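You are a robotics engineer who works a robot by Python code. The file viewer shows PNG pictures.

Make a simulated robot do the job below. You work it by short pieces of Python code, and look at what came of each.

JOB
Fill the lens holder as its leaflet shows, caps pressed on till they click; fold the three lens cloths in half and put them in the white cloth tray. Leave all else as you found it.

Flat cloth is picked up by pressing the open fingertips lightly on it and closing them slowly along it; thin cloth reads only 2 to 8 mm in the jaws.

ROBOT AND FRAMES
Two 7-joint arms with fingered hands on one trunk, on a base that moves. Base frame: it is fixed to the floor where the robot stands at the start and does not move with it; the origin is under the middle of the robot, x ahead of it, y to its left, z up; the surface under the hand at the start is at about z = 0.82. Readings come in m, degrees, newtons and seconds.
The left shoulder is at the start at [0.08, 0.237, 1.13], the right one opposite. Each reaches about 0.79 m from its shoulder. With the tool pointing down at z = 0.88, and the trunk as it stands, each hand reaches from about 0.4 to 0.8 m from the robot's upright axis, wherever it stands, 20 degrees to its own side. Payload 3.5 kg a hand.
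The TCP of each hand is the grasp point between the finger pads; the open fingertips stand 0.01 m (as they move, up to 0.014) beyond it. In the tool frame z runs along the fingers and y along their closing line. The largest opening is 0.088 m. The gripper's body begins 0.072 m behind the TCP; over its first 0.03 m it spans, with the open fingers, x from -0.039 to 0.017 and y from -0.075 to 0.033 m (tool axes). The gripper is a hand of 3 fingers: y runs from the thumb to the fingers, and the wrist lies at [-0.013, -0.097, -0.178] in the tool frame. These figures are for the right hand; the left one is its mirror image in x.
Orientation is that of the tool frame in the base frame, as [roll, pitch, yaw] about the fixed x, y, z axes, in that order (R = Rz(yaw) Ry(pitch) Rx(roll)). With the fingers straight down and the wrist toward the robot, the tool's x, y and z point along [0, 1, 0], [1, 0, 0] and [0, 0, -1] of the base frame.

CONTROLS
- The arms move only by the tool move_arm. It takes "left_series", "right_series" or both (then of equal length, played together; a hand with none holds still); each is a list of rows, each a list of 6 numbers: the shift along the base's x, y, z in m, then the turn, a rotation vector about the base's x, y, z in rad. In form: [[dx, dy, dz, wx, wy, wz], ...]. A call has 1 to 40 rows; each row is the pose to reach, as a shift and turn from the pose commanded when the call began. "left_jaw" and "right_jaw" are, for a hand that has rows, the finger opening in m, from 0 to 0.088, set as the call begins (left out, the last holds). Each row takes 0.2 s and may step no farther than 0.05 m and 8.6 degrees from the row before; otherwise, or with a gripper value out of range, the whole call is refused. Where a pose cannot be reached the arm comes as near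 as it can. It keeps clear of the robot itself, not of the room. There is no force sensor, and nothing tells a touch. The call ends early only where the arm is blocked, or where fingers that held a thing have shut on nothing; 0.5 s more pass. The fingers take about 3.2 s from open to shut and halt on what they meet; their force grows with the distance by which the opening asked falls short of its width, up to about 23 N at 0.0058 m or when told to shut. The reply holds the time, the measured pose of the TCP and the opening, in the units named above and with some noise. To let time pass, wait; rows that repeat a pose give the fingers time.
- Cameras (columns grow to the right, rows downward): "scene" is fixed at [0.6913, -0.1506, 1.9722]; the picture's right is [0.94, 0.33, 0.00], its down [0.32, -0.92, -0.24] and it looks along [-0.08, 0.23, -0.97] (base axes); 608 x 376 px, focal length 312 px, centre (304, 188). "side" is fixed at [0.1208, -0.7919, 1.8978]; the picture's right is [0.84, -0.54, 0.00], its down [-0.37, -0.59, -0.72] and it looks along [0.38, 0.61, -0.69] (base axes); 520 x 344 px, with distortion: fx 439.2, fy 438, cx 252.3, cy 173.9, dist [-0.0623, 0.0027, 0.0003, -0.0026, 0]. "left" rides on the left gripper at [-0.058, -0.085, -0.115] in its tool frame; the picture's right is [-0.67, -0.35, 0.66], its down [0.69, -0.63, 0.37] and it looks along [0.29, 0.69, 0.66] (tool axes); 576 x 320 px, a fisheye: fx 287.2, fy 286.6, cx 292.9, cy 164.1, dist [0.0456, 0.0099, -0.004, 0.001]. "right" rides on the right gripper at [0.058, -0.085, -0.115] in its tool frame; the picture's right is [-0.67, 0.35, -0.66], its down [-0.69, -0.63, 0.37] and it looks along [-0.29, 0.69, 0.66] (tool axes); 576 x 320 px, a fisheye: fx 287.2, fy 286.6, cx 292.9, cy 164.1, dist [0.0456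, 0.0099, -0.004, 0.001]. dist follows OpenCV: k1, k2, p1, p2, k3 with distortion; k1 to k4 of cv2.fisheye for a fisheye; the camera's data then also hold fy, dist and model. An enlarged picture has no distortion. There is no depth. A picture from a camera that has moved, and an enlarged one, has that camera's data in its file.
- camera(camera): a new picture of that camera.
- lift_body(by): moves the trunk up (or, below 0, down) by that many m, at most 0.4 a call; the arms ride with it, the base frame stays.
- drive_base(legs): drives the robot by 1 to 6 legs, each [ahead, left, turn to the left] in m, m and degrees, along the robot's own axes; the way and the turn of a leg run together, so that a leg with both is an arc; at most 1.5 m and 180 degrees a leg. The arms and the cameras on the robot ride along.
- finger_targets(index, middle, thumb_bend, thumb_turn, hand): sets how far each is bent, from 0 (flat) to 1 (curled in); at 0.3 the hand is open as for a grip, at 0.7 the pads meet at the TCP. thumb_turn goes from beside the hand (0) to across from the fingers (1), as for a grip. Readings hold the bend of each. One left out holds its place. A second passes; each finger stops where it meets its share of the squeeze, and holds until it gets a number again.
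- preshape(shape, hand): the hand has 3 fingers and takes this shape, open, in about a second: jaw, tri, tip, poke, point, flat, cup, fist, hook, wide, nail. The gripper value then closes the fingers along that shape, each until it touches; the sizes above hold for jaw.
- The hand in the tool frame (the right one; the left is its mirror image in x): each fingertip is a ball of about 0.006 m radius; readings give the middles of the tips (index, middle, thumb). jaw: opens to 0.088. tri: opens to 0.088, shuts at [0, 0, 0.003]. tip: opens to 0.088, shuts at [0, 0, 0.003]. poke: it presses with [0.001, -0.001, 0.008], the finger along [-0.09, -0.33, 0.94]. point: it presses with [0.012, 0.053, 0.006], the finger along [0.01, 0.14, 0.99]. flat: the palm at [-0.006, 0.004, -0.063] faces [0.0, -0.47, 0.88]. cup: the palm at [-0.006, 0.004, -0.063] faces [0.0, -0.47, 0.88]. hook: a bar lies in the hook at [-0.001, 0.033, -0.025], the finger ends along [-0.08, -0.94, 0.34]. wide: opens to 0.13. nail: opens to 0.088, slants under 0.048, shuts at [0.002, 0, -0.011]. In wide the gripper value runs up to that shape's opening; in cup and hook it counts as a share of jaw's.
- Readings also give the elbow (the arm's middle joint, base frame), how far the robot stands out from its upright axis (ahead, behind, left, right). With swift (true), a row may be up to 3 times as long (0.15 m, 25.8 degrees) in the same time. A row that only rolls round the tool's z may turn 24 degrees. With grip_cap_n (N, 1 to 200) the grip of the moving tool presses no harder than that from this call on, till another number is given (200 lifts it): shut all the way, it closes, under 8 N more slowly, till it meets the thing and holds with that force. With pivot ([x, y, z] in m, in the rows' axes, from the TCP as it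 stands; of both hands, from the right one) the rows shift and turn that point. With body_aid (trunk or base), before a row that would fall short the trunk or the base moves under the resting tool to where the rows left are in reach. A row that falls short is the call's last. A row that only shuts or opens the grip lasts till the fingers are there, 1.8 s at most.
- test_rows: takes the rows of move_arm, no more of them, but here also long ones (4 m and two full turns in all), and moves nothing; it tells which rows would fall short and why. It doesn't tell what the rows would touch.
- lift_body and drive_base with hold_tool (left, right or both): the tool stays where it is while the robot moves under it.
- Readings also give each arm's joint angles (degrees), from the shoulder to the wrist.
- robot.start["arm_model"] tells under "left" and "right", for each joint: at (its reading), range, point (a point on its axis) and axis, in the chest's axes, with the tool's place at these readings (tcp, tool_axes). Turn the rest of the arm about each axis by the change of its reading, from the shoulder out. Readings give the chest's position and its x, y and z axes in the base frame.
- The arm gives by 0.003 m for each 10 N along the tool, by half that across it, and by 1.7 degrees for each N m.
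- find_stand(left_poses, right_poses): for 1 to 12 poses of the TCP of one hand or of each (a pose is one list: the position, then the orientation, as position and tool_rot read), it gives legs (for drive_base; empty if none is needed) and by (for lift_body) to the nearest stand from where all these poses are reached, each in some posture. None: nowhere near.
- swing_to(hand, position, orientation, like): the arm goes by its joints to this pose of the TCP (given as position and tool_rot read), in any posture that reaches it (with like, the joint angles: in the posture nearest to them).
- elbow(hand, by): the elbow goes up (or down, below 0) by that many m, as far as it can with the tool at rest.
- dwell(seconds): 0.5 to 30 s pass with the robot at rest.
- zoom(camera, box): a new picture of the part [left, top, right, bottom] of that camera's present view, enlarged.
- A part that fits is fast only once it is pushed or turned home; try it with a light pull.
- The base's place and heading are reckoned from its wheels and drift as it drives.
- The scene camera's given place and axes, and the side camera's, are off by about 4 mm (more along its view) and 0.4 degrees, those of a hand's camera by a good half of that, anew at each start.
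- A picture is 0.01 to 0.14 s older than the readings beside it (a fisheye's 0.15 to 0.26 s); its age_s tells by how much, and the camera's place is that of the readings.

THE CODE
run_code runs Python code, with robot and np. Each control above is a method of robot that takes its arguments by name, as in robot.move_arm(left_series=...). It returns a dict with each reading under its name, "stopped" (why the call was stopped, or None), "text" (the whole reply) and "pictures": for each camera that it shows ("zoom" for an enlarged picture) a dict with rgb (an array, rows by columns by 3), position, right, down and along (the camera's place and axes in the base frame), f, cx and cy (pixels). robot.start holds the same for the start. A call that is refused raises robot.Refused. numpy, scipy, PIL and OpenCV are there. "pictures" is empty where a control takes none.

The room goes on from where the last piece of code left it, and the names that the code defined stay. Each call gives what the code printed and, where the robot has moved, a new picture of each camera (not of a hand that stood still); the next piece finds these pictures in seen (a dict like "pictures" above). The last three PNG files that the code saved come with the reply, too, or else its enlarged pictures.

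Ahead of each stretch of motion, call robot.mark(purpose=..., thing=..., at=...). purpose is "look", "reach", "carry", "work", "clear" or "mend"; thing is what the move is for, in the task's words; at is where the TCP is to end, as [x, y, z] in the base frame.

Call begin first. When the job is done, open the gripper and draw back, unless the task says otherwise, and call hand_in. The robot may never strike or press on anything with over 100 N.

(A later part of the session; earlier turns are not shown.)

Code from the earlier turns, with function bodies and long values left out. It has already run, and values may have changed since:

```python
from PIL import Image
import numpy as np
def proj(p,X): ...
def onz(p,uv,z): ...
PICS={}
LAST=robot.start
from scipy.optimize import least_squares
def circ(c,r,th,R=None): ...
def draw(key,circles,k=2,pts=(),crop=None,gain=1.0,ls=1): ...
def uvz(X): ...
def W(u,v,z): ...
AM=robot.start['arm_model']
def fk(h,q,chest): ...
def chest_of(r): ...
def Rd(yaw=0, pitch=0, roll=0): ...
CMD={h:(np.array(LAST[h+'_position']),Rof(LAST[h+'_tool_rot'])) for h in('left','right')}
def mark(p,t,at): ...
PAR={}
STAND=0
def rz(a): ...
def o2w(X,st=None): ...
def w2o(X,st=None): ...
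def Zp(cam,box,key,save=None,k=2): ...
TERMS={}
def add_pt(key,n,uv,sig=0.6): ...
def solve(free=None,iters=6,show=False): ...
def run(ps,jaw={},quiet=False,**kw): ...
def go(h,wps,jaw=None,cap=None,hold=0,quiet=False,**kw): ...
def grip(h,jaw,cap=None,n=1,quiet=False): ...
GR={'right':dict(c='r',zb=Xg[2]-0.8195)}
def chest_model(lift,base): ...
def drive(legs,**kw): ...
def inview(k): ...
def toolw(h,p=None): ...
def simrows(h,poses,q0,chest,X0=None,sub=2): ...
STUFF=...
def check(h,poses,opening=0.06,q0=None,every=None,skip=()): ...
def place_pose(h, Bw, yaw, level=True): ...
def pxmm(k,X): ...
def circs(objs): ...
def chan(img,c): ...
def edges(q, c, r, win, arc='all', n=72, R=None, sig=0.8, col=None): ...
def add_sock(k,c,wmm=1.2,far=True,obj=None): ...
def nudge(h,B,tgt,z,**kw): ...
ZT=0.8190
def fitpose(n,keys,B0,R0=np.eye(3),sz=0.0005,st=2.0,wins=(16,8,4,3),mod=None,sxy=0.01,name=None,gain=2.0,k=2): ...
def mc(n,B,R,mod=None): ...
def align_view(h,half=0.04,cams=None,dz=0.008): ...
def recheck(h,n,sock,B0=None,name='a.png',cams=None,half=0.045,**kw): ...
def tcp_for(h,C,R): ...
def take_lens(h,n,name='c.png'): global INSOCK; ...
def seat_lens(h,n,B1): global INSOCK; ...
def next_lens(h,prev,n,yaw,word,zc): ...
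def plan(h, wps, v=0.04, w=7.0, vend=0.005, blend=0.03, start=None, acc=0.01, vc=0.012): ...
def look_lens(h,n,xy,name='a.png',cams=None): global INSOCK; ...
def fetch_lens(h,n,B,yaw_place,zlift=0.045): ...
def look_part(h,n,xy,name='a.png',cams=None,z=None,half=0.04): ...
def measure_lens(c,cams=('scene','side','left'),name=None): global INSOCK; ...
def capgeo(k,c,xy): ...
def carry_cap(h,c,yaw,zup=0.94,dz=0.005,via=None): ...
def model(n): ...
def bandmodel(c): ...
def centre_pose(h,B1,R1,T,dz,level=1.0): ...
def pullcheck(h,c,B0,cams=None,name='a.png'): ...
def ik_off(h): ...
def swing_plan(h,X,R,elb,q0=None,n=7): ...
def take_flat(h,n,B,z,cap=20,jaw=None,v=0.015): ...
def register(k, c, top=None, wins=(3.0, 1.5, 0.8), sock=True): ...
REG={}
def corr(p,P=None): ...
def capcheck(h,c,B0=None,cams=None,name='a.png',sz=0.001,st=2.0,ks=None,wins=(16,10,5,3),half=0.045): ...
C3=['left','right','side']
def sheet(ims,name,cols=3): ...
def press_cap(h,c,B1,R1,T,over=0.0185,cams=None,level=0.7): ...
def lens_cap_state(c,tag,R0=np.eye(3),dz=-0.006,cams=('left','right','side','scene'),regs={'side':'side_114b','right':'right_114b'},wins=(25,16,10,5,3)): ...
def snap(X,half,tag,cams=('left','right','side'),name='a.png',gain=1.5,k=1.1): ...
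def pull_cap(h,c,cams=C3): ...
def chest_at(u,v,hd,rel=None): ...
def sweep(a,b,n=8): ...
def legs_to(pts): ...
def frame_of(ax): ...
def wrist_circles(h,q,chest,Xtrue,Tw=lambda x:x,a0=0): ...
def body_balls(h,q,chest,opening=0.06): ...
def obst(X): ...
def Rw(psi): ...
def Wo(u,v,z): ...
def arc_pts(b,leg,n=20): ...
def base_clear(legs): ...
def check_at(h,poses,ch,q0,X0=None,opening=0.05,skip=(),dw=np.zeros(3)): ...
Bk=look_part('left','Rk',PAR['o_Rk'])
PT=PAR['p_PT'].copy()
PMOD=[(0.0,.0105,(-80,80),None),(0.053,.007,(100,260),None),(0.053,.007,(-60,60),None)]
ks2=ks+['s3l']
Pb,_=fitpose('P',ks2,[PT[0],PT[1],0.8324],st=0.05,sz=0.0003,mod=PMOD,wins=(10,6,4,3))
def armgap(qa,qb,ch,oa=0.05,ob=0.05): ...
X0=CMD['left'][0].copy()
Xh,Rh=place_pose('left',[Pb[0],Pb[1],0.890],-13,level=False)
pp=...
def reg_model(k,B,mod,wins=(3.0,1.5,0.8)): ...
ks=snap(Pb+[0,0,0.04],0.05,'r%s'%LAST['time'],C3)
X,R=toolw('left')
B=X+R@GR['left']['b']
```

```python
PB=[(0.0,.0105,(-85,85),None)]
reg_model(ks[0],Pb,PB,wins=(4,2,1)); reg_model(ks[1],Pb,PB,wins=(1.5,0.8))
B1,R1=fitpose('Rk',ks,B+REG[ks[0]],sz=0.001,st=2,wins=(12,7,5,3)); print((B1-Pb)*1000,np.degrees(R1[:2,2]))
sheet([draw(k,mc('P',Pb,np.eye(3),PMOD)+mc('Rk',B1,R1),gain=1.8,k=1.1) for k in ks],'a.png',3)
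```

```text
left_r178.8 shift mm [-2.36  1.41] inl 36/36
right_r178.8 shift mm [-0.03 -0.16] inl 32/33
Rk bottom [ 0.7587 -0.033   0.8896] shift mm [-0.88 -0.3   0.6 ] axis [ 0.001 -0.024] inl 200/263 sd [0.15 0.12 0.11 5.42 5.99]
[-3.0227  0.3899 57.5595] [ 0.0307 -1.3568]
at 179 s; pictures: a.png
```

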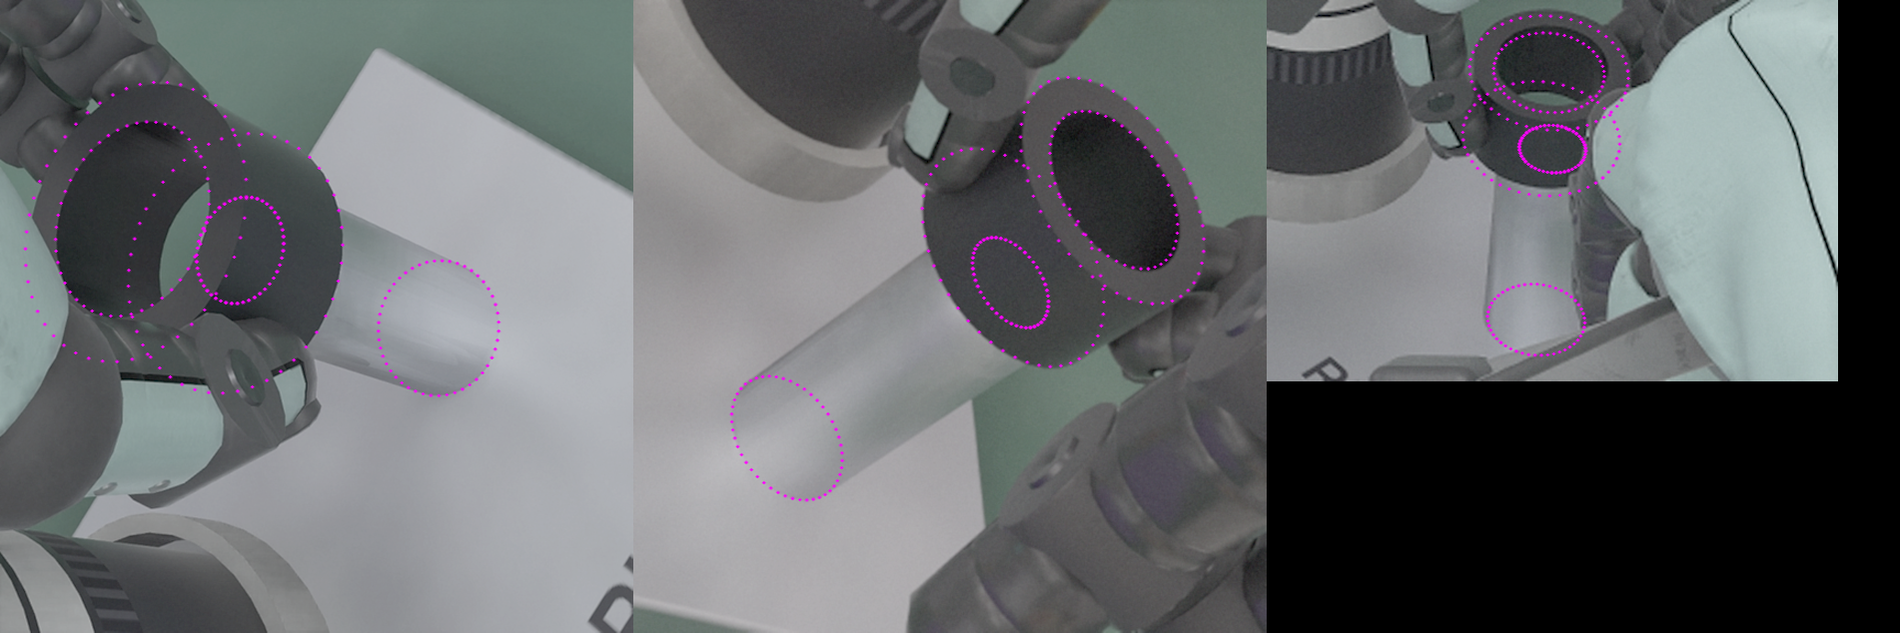

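```python
B1m=B1+np.array([0.0005,0.0002,0])
Xa,Ra=centre_pose('left',B1m,R1,Pb,0.055,0.5); Xb,_=centre_pose('left',B1m,R1,Pb,0.0015,0.5)
go('left',[(Xa,Ra),(Xb,Ra)],v=0.010,vend=0.003,blend=0.001,vc=0.003,hold=1); print(LAST['left_fingertips'])
ks=snap(Pb+[0,0,0.025],0.055,'r%s'%LAST['time'],C3)
sheet([draw(k,mc('P',Pb,np.eye(3),PMOD)+mc('Rk',Pb,np.eye(3)),gain=1.8,k=1.1) for k in ks],'a.png',3)
```

```text
left t 180.8 pos [ 0.7361 -0.0451  0.846 ] off mm [-0.3 -1.2 -0.4] deg [ 0.2  0.2 -0.2] open 0.0252 elbow [0.54, 0.253, 0.962] q [ 104.   32.  -59.   91.   86. -102.   91.]
chest [0.2079, -0.0386, 0.9747] [0.1215, -0.0476, 5.7]
[[-0.0047, 0.0178, 0.0032], [0.0091, 0.0172, 0.0026], [0.0015, -0.021, 0.0018]]
at 181 s; pictures: scene, left, side, a.png
```

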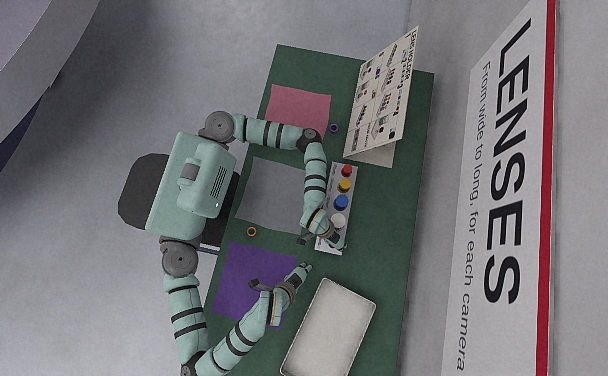

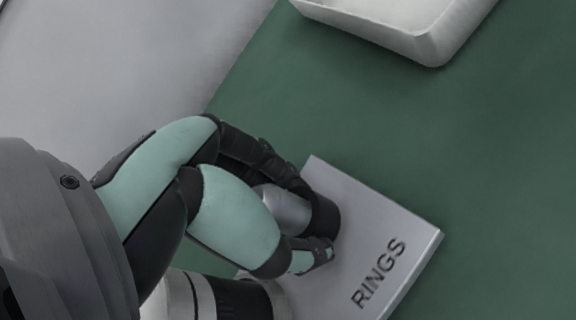

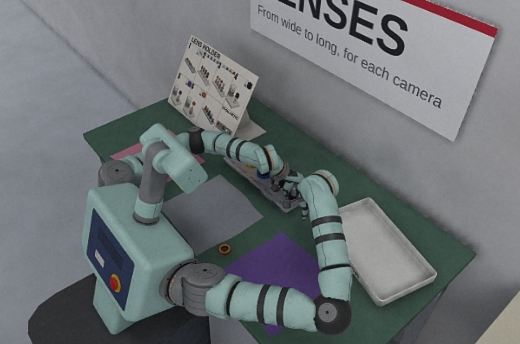

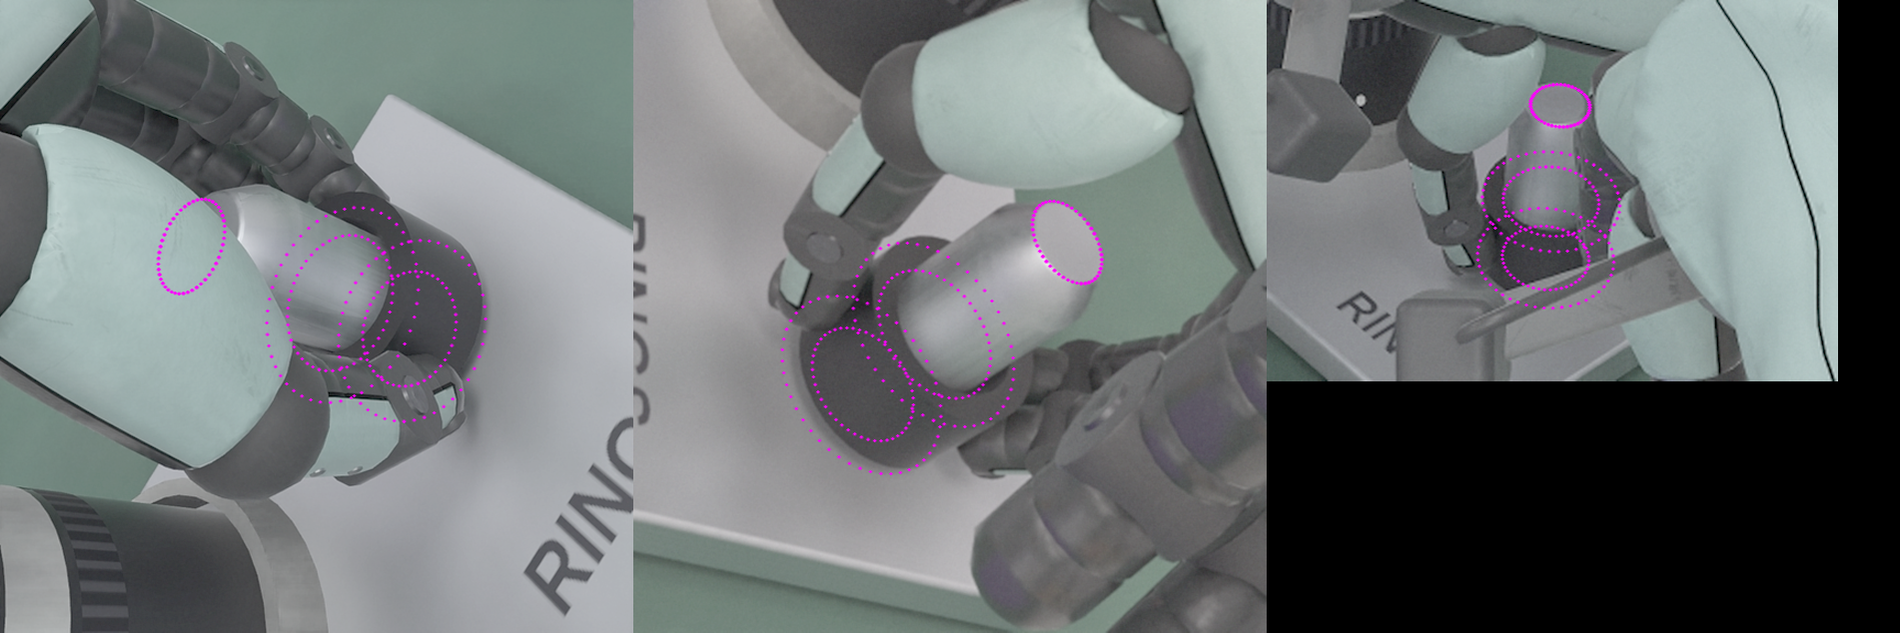

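```python
X0=CMD['left'][0].copy()
mark('clear','black ring',X0+[0,0,0.075])
grip('left',0.048)
STUFF['post']=(Pb[0],Pb[1],0.0105,0.886)
Bp=np.array([*PAR['o_Rp'],ZT])
for psi in(-25,-45):
    Rp_=Rw(psi); Xp_=tcp_for('left',[*Bp[:2],0.8305],Rp_)
    pk=plan('left',[(X0+[0,0,0.075],None),(Wo(0.665,0.02,0.925),None),(Xp_+[-0.01,-0.06,0.06],Rp_),(Xp_+[0,0,0.028],Rp_)],blend=0.025)
    pall=pk+plan('left',[(Xp_,Rp_)],start=pk[-1],v=0.015)
    qs=check('left',pall,0.048,skip=('post',)); print(np.round(qs[::3]))
print([np.round(uvz(o2w(p[0])),3) for p in pall])
```

```text
left t 182.1 pos [ 0.7367 -0.045   0.8461] off mm [ 0.3 -1.1 -0.3] deg [ 0.3  0.1 -0.2] open 0.0469 elbow [0.54, 0.253, 0.962] q [ 104.   32.  -59.   91.   86. -102.   91.]
chest [0.2081, -0.0386, 0.9747] [0.1215, -0.0476, 5.7]
left 29 rows; end q [ 52. 117. -38. 115. 124. -42.   5.] elbow [0.2421 0.4794 1.0848] {'wall': (0.247, 'finger', 0), 'table': (0.055, 'palm', 28), 'leaflet': (0.016, 'finger', 28), 'Lr': (0.042, 'finger', 14), 'Ly': (0.038, 'finger', 12), 'Lb': (0.032, 'finger', 9), 'Lw': (0.005, 'finger', 7)}
   every row is in reach
[[ 106.   32.  -58.   91.   88. -103.   91.]
 [ 111.   33.  -56.   89.   95. -107.   92.]
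 [ 110.   41.  -55.   99.  100. -110.   96.]
 [ 106.   58.  -51.  118.  107. -111.   99.]
 [  92.   77.  -39.  128.  110. -102.   84.]
 [  70.   96.  -24.  127.  113.  -83.   58.]
 [  53.  116.  -24.  122.  122.  -56.   28.]
 [  54.  119.  -33.  117.  127.  -49.   12.]
 [  54.  119.  -36.  113.  129.  -47.    5.]
 [  52.  117.  -38.  114.  125.  -43.    5.]]
left 29 rows; end q [ 23.  89.  11. 104. 129. -79.  -3.] elbow [0.2573 0.5041 0.9573] {'wall': (0.247, 'finger', 0), 'table': (0.055, 'palm', 28), 'leaflet': (0.022, 'finger', 28), 'Lr': (0.045, 'finger', 14), 'Ly': (0.039, 'finger', 12), 'Lb': (0.032, 'finger', 9), 'Lw': (0.005, 'finger', 7)}
   every row is in reach
[[ 106.   32.  -58.   91.   88. -103.   91.]
 [ 111.   33.  -56.   89.   95. -107.   92.]
 [ 110.   41.  -55.   99.  100. -110.   96.]
 [ 106.   58.  -51.  118.  107. -111.   99.]
 [  88.   77.  -36.  127.  112.  -99.   75.]
 [  63.   93.  -17.  122.  120.  -82.   39.]
 [  32.  100.    7.  113.  133.  -75.    9.]
 [  25.   95.   12.  107.  133.  -80.    2.]
 [  24.   93.   12.  103.  133.  -82.   -2.]
 [  23.   90.   11.  104.  130.  -80.   -3.]]
[array([ 0.754, -0.128,  0.861]), array([ 0.754, -0.128,  0.883]), array([ 0.753, -0.128,  0.901]), array([ 0.751, -0.125,  0.913]), array([ 0.747, -0.117,  0.92 ]), array([ 0.74 , -0.105,  0.922]), array([ 0.729, -0.088,  0.922]), array([ 0.716, -0.066,  0.923]), array([ 0.7  , -0.039,  0.924]), array([ 0.681, -0.007,  0.924]), array([0.667, 0.024, 0.924]), array([0.663, 0.058, 0.919]), array([0.661, 0.093, 0.914]), array([0.66 , 0.126, 0.91 ]), array([0.658, 0.156, 0.905]), array([0.657, 0.183, 0.901]), array([0.655, 0.209, 0.898]), array([0.654, 0.232, 0.894]), array([0.654, 0.252, 0.89 ]), array([0.656, 0.269, 0.884]), array([0.66 , 0.283, 0.877]), array([0.663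, 0.294, 0.87 ]), array([0.665, 0.304, 0.865]), array([0.667, 0.311, 0.861]), array([0.669, 0.316, 0.858]), array([0.669, 0.316, 0.849]), array([0.669, 0.316, 0.842]), array([0.669, 0.316, 0.835]), array([0.669, 0.316, 0.83 ])]
at 182 s; pictures: scene, left, side
```

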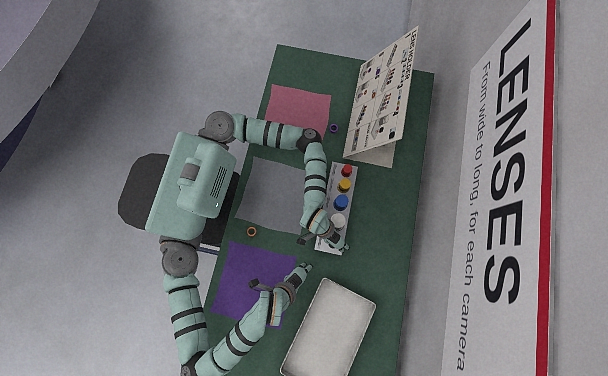

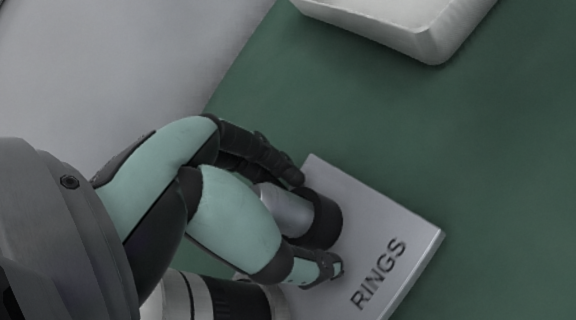

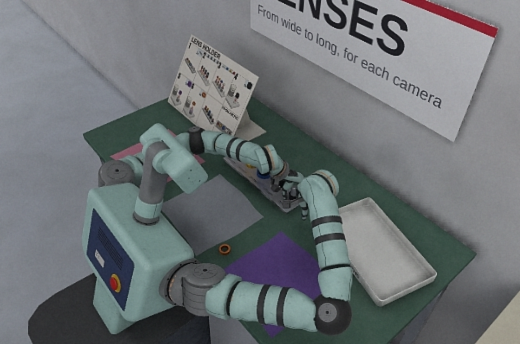

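```python
print(AM['left']['range']); print(AM['right']['range'])
for n in 'GUK': print(n,[np.round(uvz(PAR['p_%s%d'%(n,i)]),3) for i in(1,2,3,4)])
Zp('scene',[270,266,390,376],'t_sc'); Zp('side',[305,185,445,315],'t_sd')
Image.fromarray(draw('t_sc',[],gain=1.2,k=3)).save('a.png'); Image.fromarray(draw('t_sd',[],gain=1.2,k=3)).save('b.png')
print(PICS['t_sc']['rgb'].shape,PICS['t_sd']['rgb'].shape)
```

```text
[[-66.0, 170.0], [-23.0, 147.0], [-147.0, 147.0], [2.0, 144.0], [-164.0, 164.0], [-164.0, 164.0], [-172.0, 172.0]]
[[-66.0, 170.0], [-23.0, 147.0], [-147.0, 147.0], [2.0, 144.0], [-164.0, 164.0], [-164.0, 164.0], [-172.0, 172.0]]
G [array([ 0.631, -0.12 ,  0.82 ]), array([ 0.378, -0.108,  0.82 ]), array([0.387, 0.141, 0.82 ]), array([0.639, 0.129, 0.821])]
U [array([ 0.634, -0.196,  0.82 ]), array([ 0.634, -0.444,  0.82 ]), array([ 0.382, -0.442,  0.82 ]), array([ 0.382, -0.194,  0.82 ])]
K [array([0.637, 0.217, 0.82 ]), array([0.633, 0.465, 0.82 ]), array([0.381, 0.464, 0.82 ]), array([0.385, 0.215, 0.82 ])]
(376, 608, 3) (347, 520, 3)
at 182 s; pictures: a.png, b.png
```

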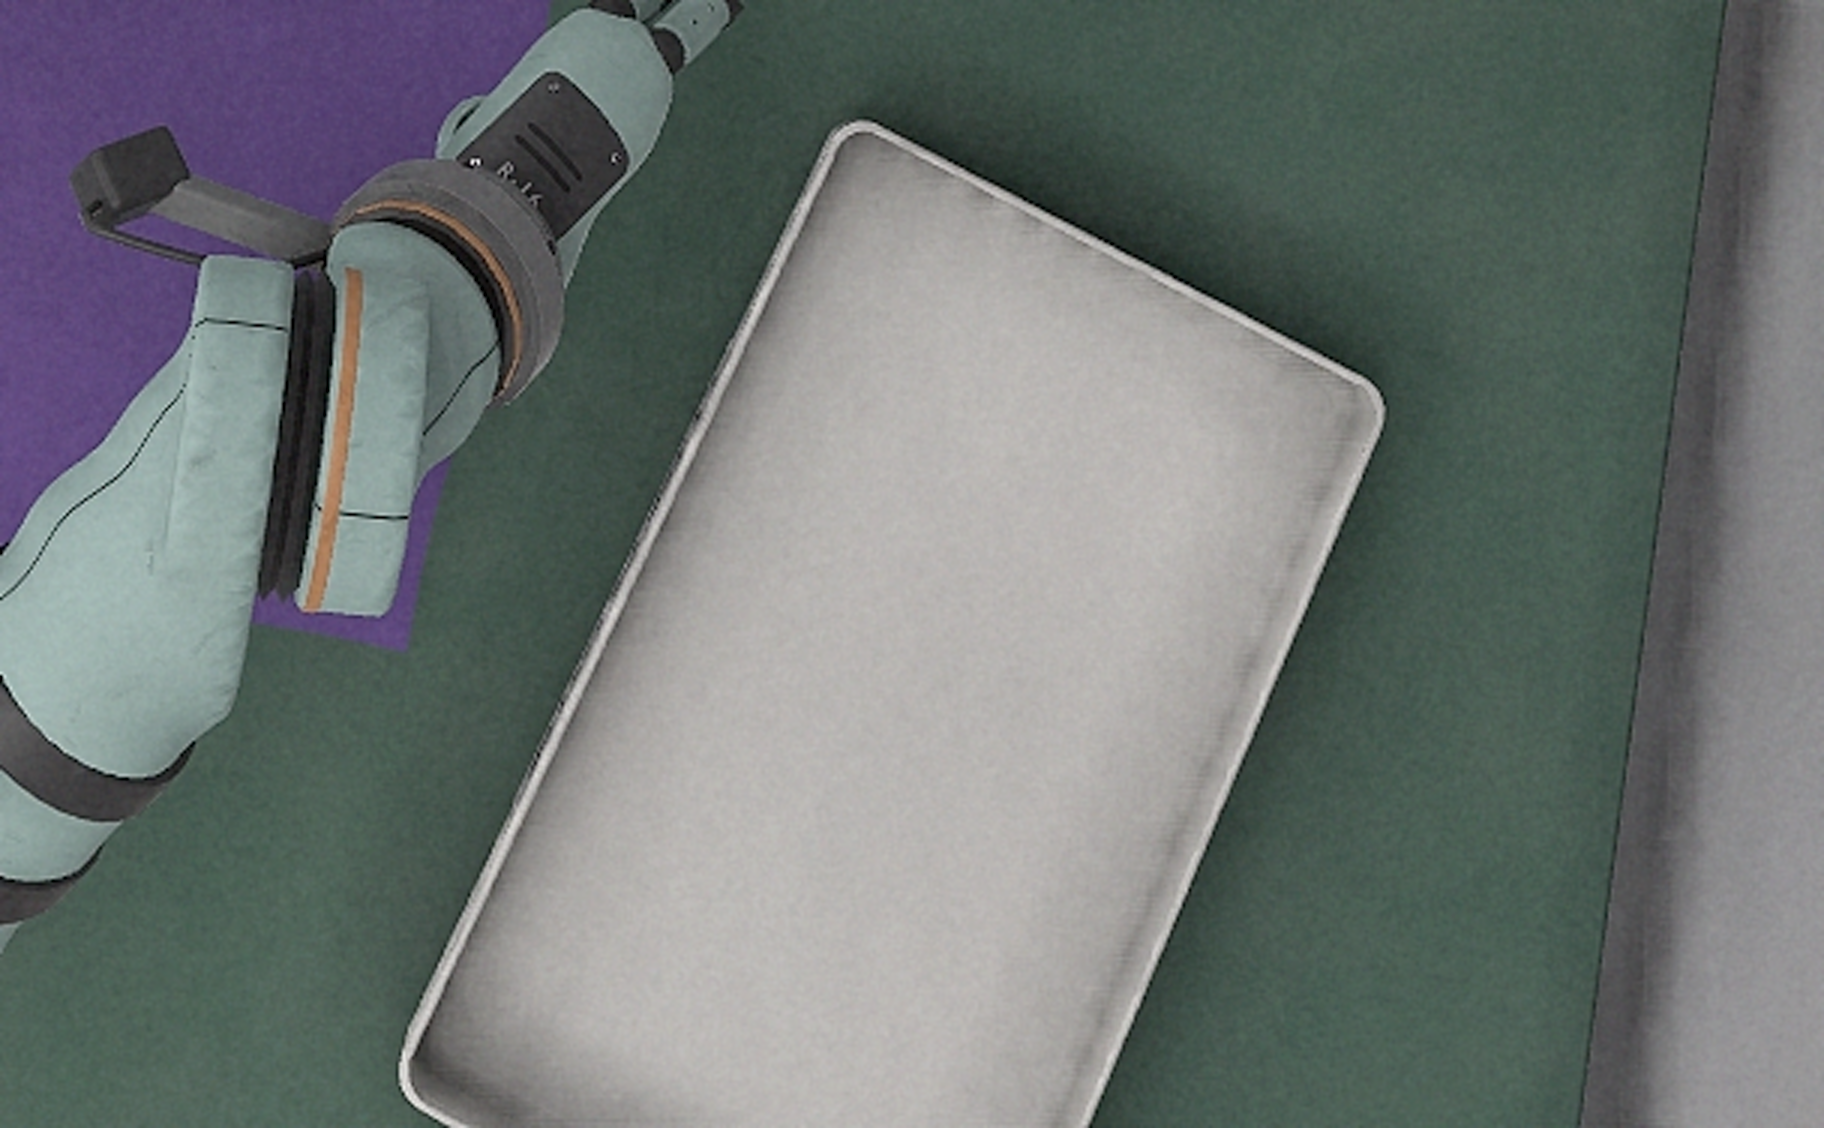

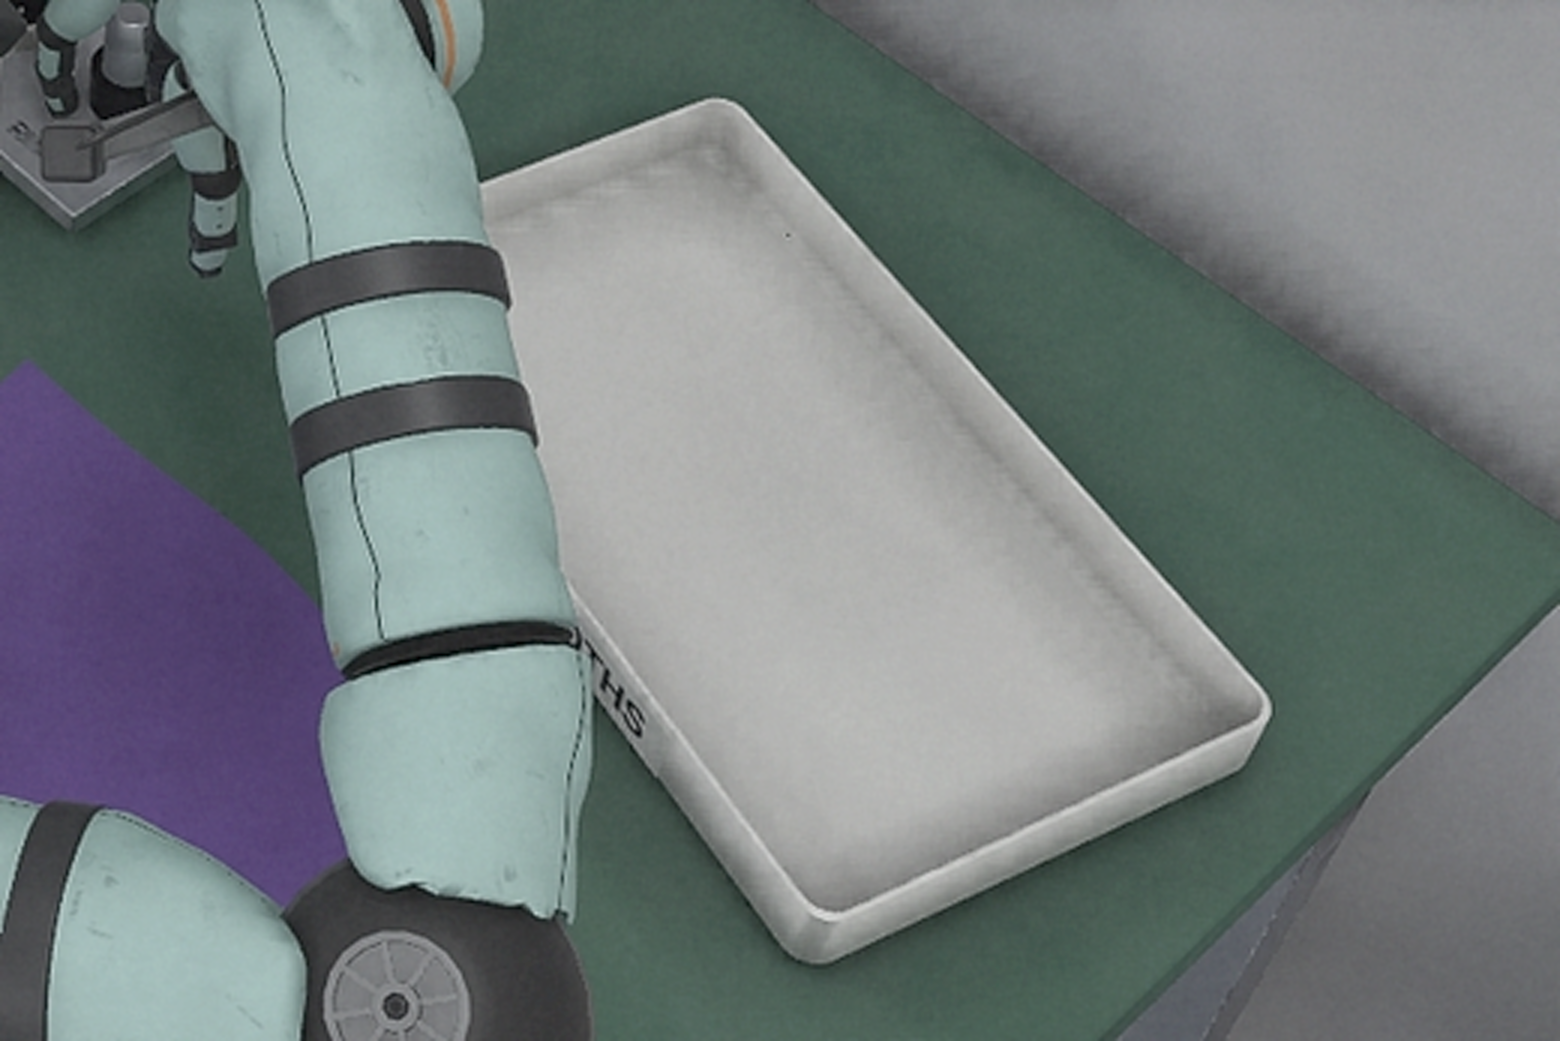

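```python
obsT={'t_sc':{'n':[(800,195),(700,422),(500,870),(420,1040)],'l':[(900,140),(1350,372)],'f':[(1372,445),(1095,1110)],'r':[(430,1110)]},
      't_sd':{'l':[(490,183),(695,103)],'f':[(750,115),(1255,685)],'r':[(1250,727),(850,910)],'n':[(800,897),(580,598)]}}
def fT(x):
    cx,cy,a,w,l,z=x; out=[]
    for k,d in obsT.items():
        q=corr(PICS[k])
        for s,pts in d.items():
            for uv in pts:
                P=rz(-a)@(np.ravel(onz(q,np.array(uv)/3,z))-[cx,cy,z])
                out.append({'n':P[0]+w/2,'f':P[0]-w/2,'l':P[1]-l/2,'r':P[1]+l/2}[s]*1000)
    return out
o=least_squares(fT,[0.85,-0.31,-0.12,0.2,0.33,0.85]); TRAY=o.x; print(TRAY,np.round(o.fun,1),np.degrees(TRAY[2]),uvz([TRAY[0],TRAY[1],0]))
def TR(a,b,z): return np.array([TRAY[0],TRAY[1],0])+rz(TRAY[2])@np.array([a,b,z])
for a,b in((-1,1),(1,1),(1,-1),(-1,-1)): print(np.round(uvz(TR(a*TRAY[3]/2,b*TRAY[4]/2,TRAY[5])),3))
```

```text
[ 0.8441 -0.3273 -0.1251  0.1986  0.3276  0.8525] [-2.3 -0.6  1.9  1.6 -0.1 -0.2  0.8  0.8 -1.2 -0.4  0.7  0.9 -2.4 -0.4  1.6 -1.1  0.5] -7.169687413447255 [ 0.7975 -0.4284  0.    ]
[ 0.741 -0.245  0.853]
[ 0.934 -0.294  0.853]
[ 0.854 -0.612  0.853]
[ 0.661 -0.563  0.853]
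at 182 s; pictures: none, as the robot has not moved
```

```python
def base_odom(u,v,hd):
    X=w2o(W(u,v,0)); return [X[0],X[1],hd+7.05-np.degrees(PAR['stand_%d'%STAND][2])]
def chest_virt(u,v,hd,lift):
    b=base_odom(u,v,hd); c,C=chest_model(lift,b); return c-rz(np.radians(b[2]))@[0.006,0.003,0.001],C
def Rwp(psi,pitch=0): return Rd(psi+7.05-np.degrees(PAR['stand_%d'%STAND][2]),pitch)
def simseq(h,q0,ch,wps,names):
    x,R,P,A=fk(h,q0,ch); cur=(x,R); q=np.array(q0,float)
    for wp,nm in zip(wps,names):
        pp=plan(h,wp,start=cur); qs=np.array(simrows(h,pp,q,ch)); x,R,P,A=fk(h,qs[-1],ch); err=np.linalg.norm(x-pp[-1][0])
        st=np.abs(np.diff(np.vstack([q,qs]),axis=0)).max(); q=qs[-1]; cur=pp[-1]
        print('   %-8s'%nm,np.round(q).astype(int),'L %.3f err %.3f step %.0f'%(np.linalg.norm(P[5]-P[1]),err,st),'elbow',np.round(uvz(o2w(P[3])),2))
    return q
qL=simrows('left',plan('left',[(X0+[0,0,0.08],None)]),LAST['left_joint angles'],chest_of(LAST))[-1]; qR=LAST['right_joint angles']
for st in[(0.05,-0.05,0,-0.08),(0.05,-0.03,0,-0.13),(0.06,-0.06,0,-0.04)]:
    ch=chest_virt(*st); print(st)
    simseq('left',qL,ch,[[(Wo(0.66,0.2,0.93),Rwp(-20)),(Wo(0.67,0.319,0.83),None)],[(Wo(0.66,0.2,0.93),None),(Wo(0.751,-0.126,0.93),Rwp(-20)),(Wo(0.751,-0.126,0.865),None)],
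       [(Wo(0.751,-0.126,0.93),None),(Wo(0.454,-0.144,0.87),Rwp(-20)),(Wo(0.454,-0.144,0.83),None)],[(Wo(0.751,-0.126,0.93),None),(Wo(0.751,-0.126,0.88),None)],[(Wo(0.751,-0.126,0.93),None),(Wo(0.51,0.11,0.83),Rwp(-2))]],['purple','post','orange','post','grey'])
    simseq('right',qR,ch,[[(Wo(0.454,-0.144,0.87),Rwp(20)),(Wo(0.454,-0.144,0.83),None)],[(Wo(0.751,-0.126,0.93),None),(Wo(0.751,-0.126,0.88),None)],[(Wo(0.751,-0.126,0.93),None),(Wo(0.505,-0.09,0.83),Rwp(-2))]],['orange','post','grey'])
```

```text
(0.05, -0.05, 0, -0.08)
   purple   [ 55  76 -30  90  98 -69  23] L 0.455 err 0.000 step 5 elbow [0.31 0.45 0.98]
   post     [102  15 -56  48  75 -79  57] L 0.559 err 0.000 step 6 elbow [0.47 0.13 1.01]
   orange   [  99   23  -74  120   86 -118  134] L 0.345 err 0.000 step 9 elbow [0.47 0.17 1.  ]
   post     [103  15 -56  48  77 -80  57] L 0.559 err 0.000 step 8 elbow [0.47 0.13 1.02]
   grey     [  77   70  -59  141   81 -107  119] L 0.253 err 0.000 step 9 elbow [0.37 0.41 1.01]
   orange   [  86   63  -69  144   78 -103  117] L 0.237 err 0.021 step 11 elbow [ 0.41 -0.47  1.02]
   post     [ 95  42 -59  73  86 -79  55] L 0.506 err 0.000 step 7 elbow [ 0.46 -0.37  1.02]
   grey     [ 101   46  -80  130   90 -117  148] L 0.301 err 0.000 step 9 elbow [ 0.46 -0.38  1.04]
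(0.05, -0.03, 0, -0.13)
   purple   [ 61  83 -24  99 103 -77  32] L 0.426 err 0.000 step 6 elbow [0.33 0.48 0.95]
   post     [112  17 -55  54  81 -89  65] L 0.550 err 0.000 step 6 elbow [0.49 0.14 0.98]
   orange   [ 118   23  -73  119   99 -118  141] L 0.346 err 0.000 step 8 elbow [0.5  0.16 1.01]
   post     [114  17 -55  53  82 -90  64] L 0.551 err 0.000 step 8 elbow [0.49 0.14 0.99]
   grey     [  97   72  -59  144   99 -115  130] L 0.237 err 0.004 step 10 elbow [0.41 0.41 1.  ]
   orange   [  98   74  -59  144   96 -104  118] L 0.237 err 0.060 step 12 elbow [ 0.41 -0.48  1.01]
   post     [102  49 -53  81  92 -90  60] L 0.483 err 0.000 step 8 elbow [ 0.48 -0.37  0.98]
   grey     [ 116   54  -77  137  104 -119  151] L 0.267 err 0.000 step 9 elbow [ 0.47 -0.38  1.04]
(0.06, -0.06, 0, -0.04)
   purple   [ 51  71 -35  84  95 -62  16] L 0.474 err 0.000 step 6 elbow [0.3  0.43 1.01]
   post     [ 94  12 -57  43  71 -71  52] L 0.567 err 0.000 step 7 elbow [0.45 0.11 1.04]
   orange   [  85   22  -75  118   75 -116  128] L 0.353 err 0.000 step 9 elbow [0.45 0.18 0.99]
   post     [ 96  13 -58  44  74 -73  53] L 0.566 err 0.000 step 8 elbow [0.45 0.11 1.05]
   grey     [  65   67  -61  136   68 -100  113] L 0.272 err 0.000 step 9 elbow [0.35 0.41 1.02]
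   orange   [  76   57  -74  142   67 -101  115] L 0.246 err 0.000 step 10 elbow [ 0.39 -0.47  1.02]
   post     [ 90  37 -63  68  81 -71  52] L 0.520 err 0.000 step 7 elbow [ 0.45 -0.36  1.05]
   grey     [  89   40  -81  124   80 -115  145] L 0.325 err 0.000 step 10 elbow [ 0.45 -0.38  1.05]
at 182 s; pictures: none, as the robot has not moved
```

```python
for st in[(0.02,-0.07,0,-0.13),(0.01,-0.07,0,-0.13)]:
    ch=chest_virt(*st); print(st)
    simseq('left',qL,ch,[[(Wo(0.64,0.2,0.91),Rwp(-20)),(Wo(0.67,0.319,0.83),None)],[(Wo(0.66,0.2,0.93),None),(Wo(0.751,-0.126,0.92),Rwp(-20))],[(Wo(0.751,-0.126,0.865),None)],
       [(Wo(0.751,-0.126,0.92),None),(Wo(0.454,-0.144,0.87),Rwp(-20)),(Wo(0.454,-0.144,0.83),None)],[(Wo(0.751,-0.126,0.92),None),(Wo(0.751,-0.126,0.88),None)],[(Wo(0.751,-0.126,0.92),None),(Wo(0.51,0.11,0.83),Rwp(-2))]],['purple','hover','post','orange','post','grey'])
    simseq('right',qR,ch,[[(Wo(0.454,-0.144,0.87),Rwp(25)),(Wo(0.454,-0.144,0.83),None)],[(Wo(0.751,-0.126,0.93),None),(Wo(0.751,-0.126,0.88),None)],[(Wo(0.751,-0.126,0.93),None),(Wo(0.505,-0.09,0.83),Rwp(-2))]],['orange','post','grey'])
print(uvz(o2w(np.array([*LAST['robot x, y, heading'][:2],0]))))
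```

```text
(0.02, -0.07, 0, -0.13)
   purple   [ 64  79 -24  86 106 -79  22] L 0.468 err 0.000 step 6 elbow [0.31 0.43 0.94]
   hover    [117  19 -51  44  85 -91  55] L 0.565 err 0.000 step 6 elbow [0.46 0.11 1.01]
   post     [111  20 -53  50  81 -86  56] L 0.557 err 0.000 step 1 elbow [0.47 0.12 0.98]
   orange   [ 113   31  -70  123   97 -117  134] L 0.330 err 0.000 step 9 elbow [0.47 0.17 1.  ]
   post     [113  20 -53  49  82 -87  56] L 0.559 err 0.000 step 8 elbow [0.47 0.11 0.99]
   grey     [  87   79  -51  140   95 -106  114] L 0.254 err 0.000 step 10 elbow [0.35 0.41 0.99]
   orange   [ 103   65  -65  144   93 -100  112] L 0.237 err 0.005 step 12 elbow [ 0.41 -0.48  1.  ]
   post     [107  41 -57  67  93 -84  48] L 0.523 err 0.000 step 8 elbow [ 0.46 -0.37  0.99]
   grey     [ 119   47  -80  127  102 -114  146] L 0.315 err 0.000 step 10 elbow [ 0.45 -0.38  1.04]
(0.01, -0.07, 0, -0.13)
   purple   [ 66  77 -25  83 105 -81  21] L 0.477 err 0.000 step 6 elbow [0.31 0.42 0.94]
   hover    [119  17 -50  38  84 -88  50] L 0.574 err 0.000 step 6 elbow [0.45 0.09 1.02]
   post     [112  18 -53  44  80 -84  52] L 0.566 err 0.000 step 2 elbow [0.45 0.11 0.98]
   orange   [ 111   31  -69  122   96 -117  131] L 0.336 err 0.000 step 9 elbow [0.46 0.17 0.99]
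   post     [114  18 -52  43  82 -85  52] L 0.567 err 0.000 step 8 elbow [0.45 0.1  0.99]
   grey     [  86   78  -50  138   94 -106  112] L 0.264 err 0.000 step 10 elbow [0.34 0.4  0.98]
   orange   [102  65 -64 143  92 -99 109] L 0.242 err 0.000 step 12 elbow [ 0.4  -0.48  1.  ]
   post     [108  39 -57  62  93 -83  45] L 0.532 err 0.000 step 8 elbow [ 0.45 -0.36  0.99]
   grey     [ 118   47  -79  125  101 -114  144] L 0.323 err 0.000 step 10 elbow [ 0.44 -0.38  1.04]
[ 0.1416 -0.0676  0.    ]
at 182 s; pictures: none, as the robot has not moved
```

```python
go('left',[(X0+[0,0,0.078],None)],v=0.025)
mark('reach','purple ring',w2o(np.array([*PAR['o_Rp'],0.8305])))
drive([[-0.13,0,0]])
Zp('left',[280,0,576,200],'s4l'); Zp('right',[160,0,420,200],'s4r')
objs=['Sr','Sy','Sb','Sw']
sheet([draw(k,circs(objs),pts=[PAR['p_'+n] for n in inview(k)],gain=1.5,k=1.6) for k in('s4l','s4r')],'a.png',2)
print([PICS[k]['rgb'].shape for k in('s4l','s4r')],inview('s4l'),inview('s4r'))
```

```text
left t 183.9 pos [ 0.7367 -0.0447  0.9244] off mm [ 0.3 -0.8 -0. ] deg [ 0.3  0.2 -0.1] open 0.0469 elbow [0.54, 0.244, 1.012] q [ 113.   32.  -56.   87.   96. -108.   91.]
chest [0.208, -0.0387, 0.9747] [0.1215, -0.0476, 5.7]
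left t 185.8 pos [ 0.6066 -0.0573  0.9235] off mm [0. 0. 0.] deg [0. 0. 0.] open 0.0469 elbow [0.409, 0.231, 1.011] q [ 113.   32.  -56.   87.   96. -108.   91.]
right t 185.8 pos [ 0.5194 -0.1964  0.9682] off mm [0. 0. 0.] deg [0. 0. 0.] open 0.0532 elbow [0.342, -0.511, 1.032] q [ 95.  86. -38. 115. 136. -90.  30.]
chest [0.0777, -0.0517, 0.9746] [-0.0077, -0.0571, 5.9]
[(576, 576, 3), (576, 576, 3)] {'G1': [231.0, 1060.0], 'H1': [150.0, 868.0], 'H2': [12.0, 785.0], 'U1': [348.0, 856.0], 'U2': [775.0, 189.0]} {'G1': [477.0, 806.0], 'G4': [458.0, 309.0], 'H1': [643.0, 931.0], 'H2': [814.0, 970.0], 'H3': [696.0, 378.0], 'H4': [556.0, 278.0], 'K1': [444.0, 179.0], 'PT': [845.0, 826.0], 'U1': [502.0, 1024.0]}
at 186 s; pictures: scene, right, left, side, a.png
```

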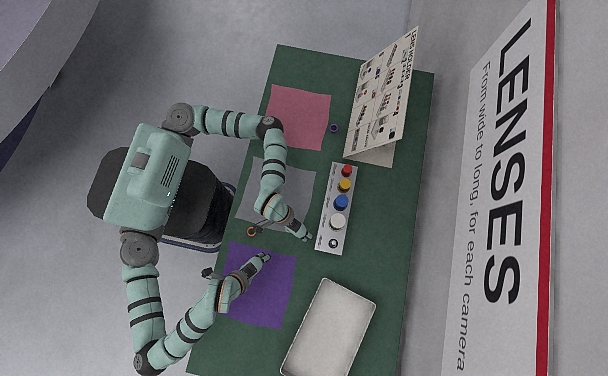

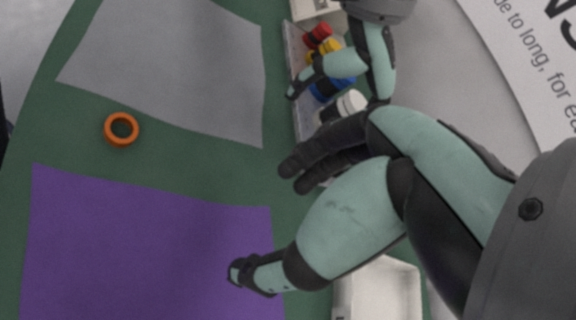

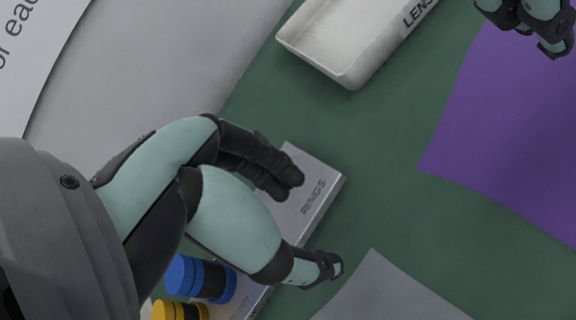

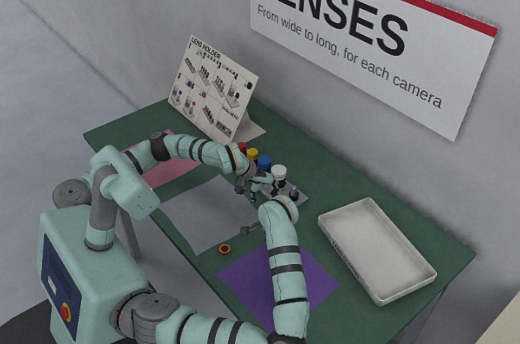

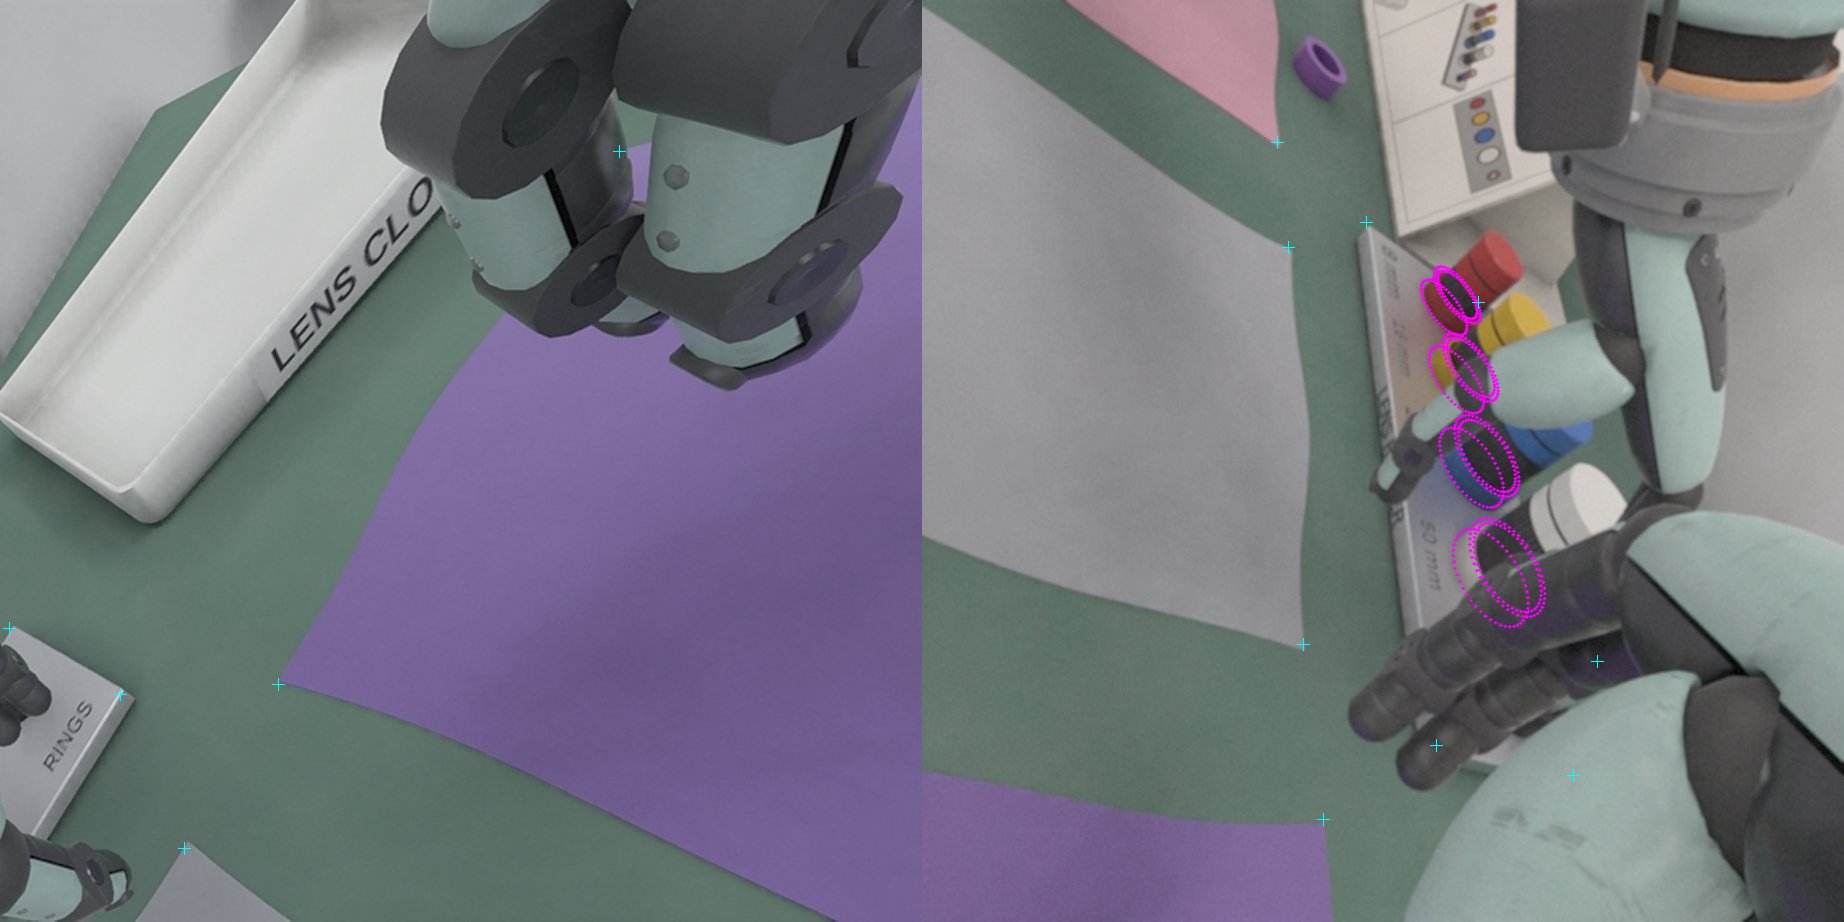

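```python
def relocate(d,k=1.6):
    fr=['stand_%d'%STAND]
    for key,(x0,pts) in d.items():
        for n,uv in pts.items(): add_pt(key,n,(np.array(uv)-[x0,0])/k,1.0)
        if PICS[key]['cam'] in('left','right'): fr.append('pose_'+PICS[key]['pose'])
    print(solve(free=fr)['stand_%d'%STAND],PAR['stand_%d'%STAND])
    for key,(x0,pts) in d.items(): print(key,{n:np.round(TERMS[('pt',key,n)][1](PAR),1).tolist() for n in pts})
    print('base',np.round(uvz(o2w(np.array([*LAST['robot x, y, heading'][:2],0]))),4),LAST['robot x, y, heading'][2]+np.degrees(PAR['stand_%d'%STAND][2])-7.05)
relocate({'s4l':(0,{'G1':(188,842),'U1':(281,681),'H1':(122,688),'H2':(13,626)}),'s4r':(922,{'G1':(1303,649),'G4':(1291,250),'K1':(1278,145),'U1':(1324,824),'H4':(1367,226)})})
Rp_=Rwp(-25); Xp_=tcp_for('left',[*Bp[:2],0.8305],Rp_)
pk=plan('left',[(Wo(0.645,0.22,0.895),Rp_),(Xp_+[0,0,0.028],Rp_)],blend=0.03)
pall=pk+plan('left',[(Xp_,Rp_)],start=pk[-1],v=0.015)
qs=check('left',pall,0.048); print(np.round(qs[::3]))
```

```text
[0.0005 0.0016 0.0023] [ 0.027  -0.0032  0.0196]
s4l {'G1': [-0.4, 0.8], 'U1': [0.3, -0.7], 'H1': [0.4, 1.4], 'H2': [-0.9, -0.8]}
s4r {'G1': [0.5, 0.0], 'G4': [-0.9, 0.2], 'K1': [0.1, 0.4], 'U1': [-0.1, 0.3], 'H4': [0.5, -0.6]}
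base [ 0.0118 -0.0622  0.    ] -0.02488155406079695
left 23 rows; end q [ 65.  77. -23.  84. 109. -82.  16.] elbow [0.2409 0.4588 0.9367] {'wall': (0.333, 'finger', 18), 'table': (0.054, 'palm', 22), 'leaflet': (0.017, 'finger', 22), 'post': (0.083, 'finger', 0), 'Lr': (0.054, 'finger', 8), 'Ly': (0.053, 'finger', 6), 'Lb': (0.053, 'finger', 4), 'Lw': (0.054, 'finger', 3)}
   every row is in reach
[[ 112.   35.  -55.   89.   97. -108.   90.]
 [ 103.   49.  -50.  100.   99. -105.   81.]
 [  92.   64.  -41.  103.  103.  -99.   65.]
 [  82.   74.  -32.  100.  107.  -93.   47.]
 [  74.   78.  -27.   94.  110.  -89.   33.]
 [  71.   78.  -25.   87.  111.  -87.   23.]
 [  69.   78.  -24.   83.  111.  -86.   18.]
 [  66.   77.  -23.   83.  109.  -83.   17.]]
at 186 s; pictures: scene, side
```

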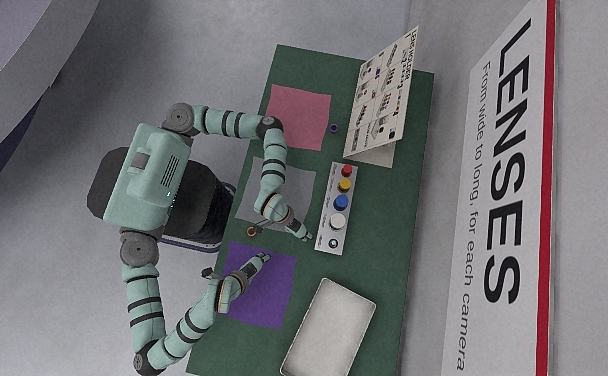

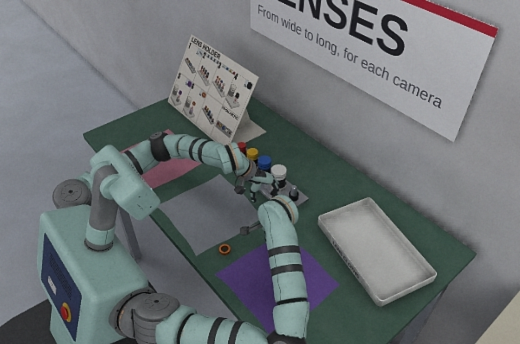

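```python
run({'left':pk+[pk[-1]]})
Bp=look_part('left','Rp',PAR['o_Rp'])
```

```text
left t 190.8 pos [0.6064 0.3872 0.8586] off mm [-1.1  0.5  0.1] deg [-0.  -0.1 -0. ] open 0.0469 elbow [0.242, 0.461, 0.952] q [ 70.  78. -25.  83. 112. -85.  18.]
chest [0.077, -0.0503, 0.9746] [-0.0076, -0.0571, 5.9]
Rp bottom [0.6246 0.3965 0.819 ] shift mm [-1.67 -0.86  0.01] axis [-0. -0.] inl 132/135 sd [0.17 0.08 0.23 1.72 1.71]
in tool [ 0.0005 -0.0002  0.0396]
at 191 s; pictures: scene, left, side, a.png
```

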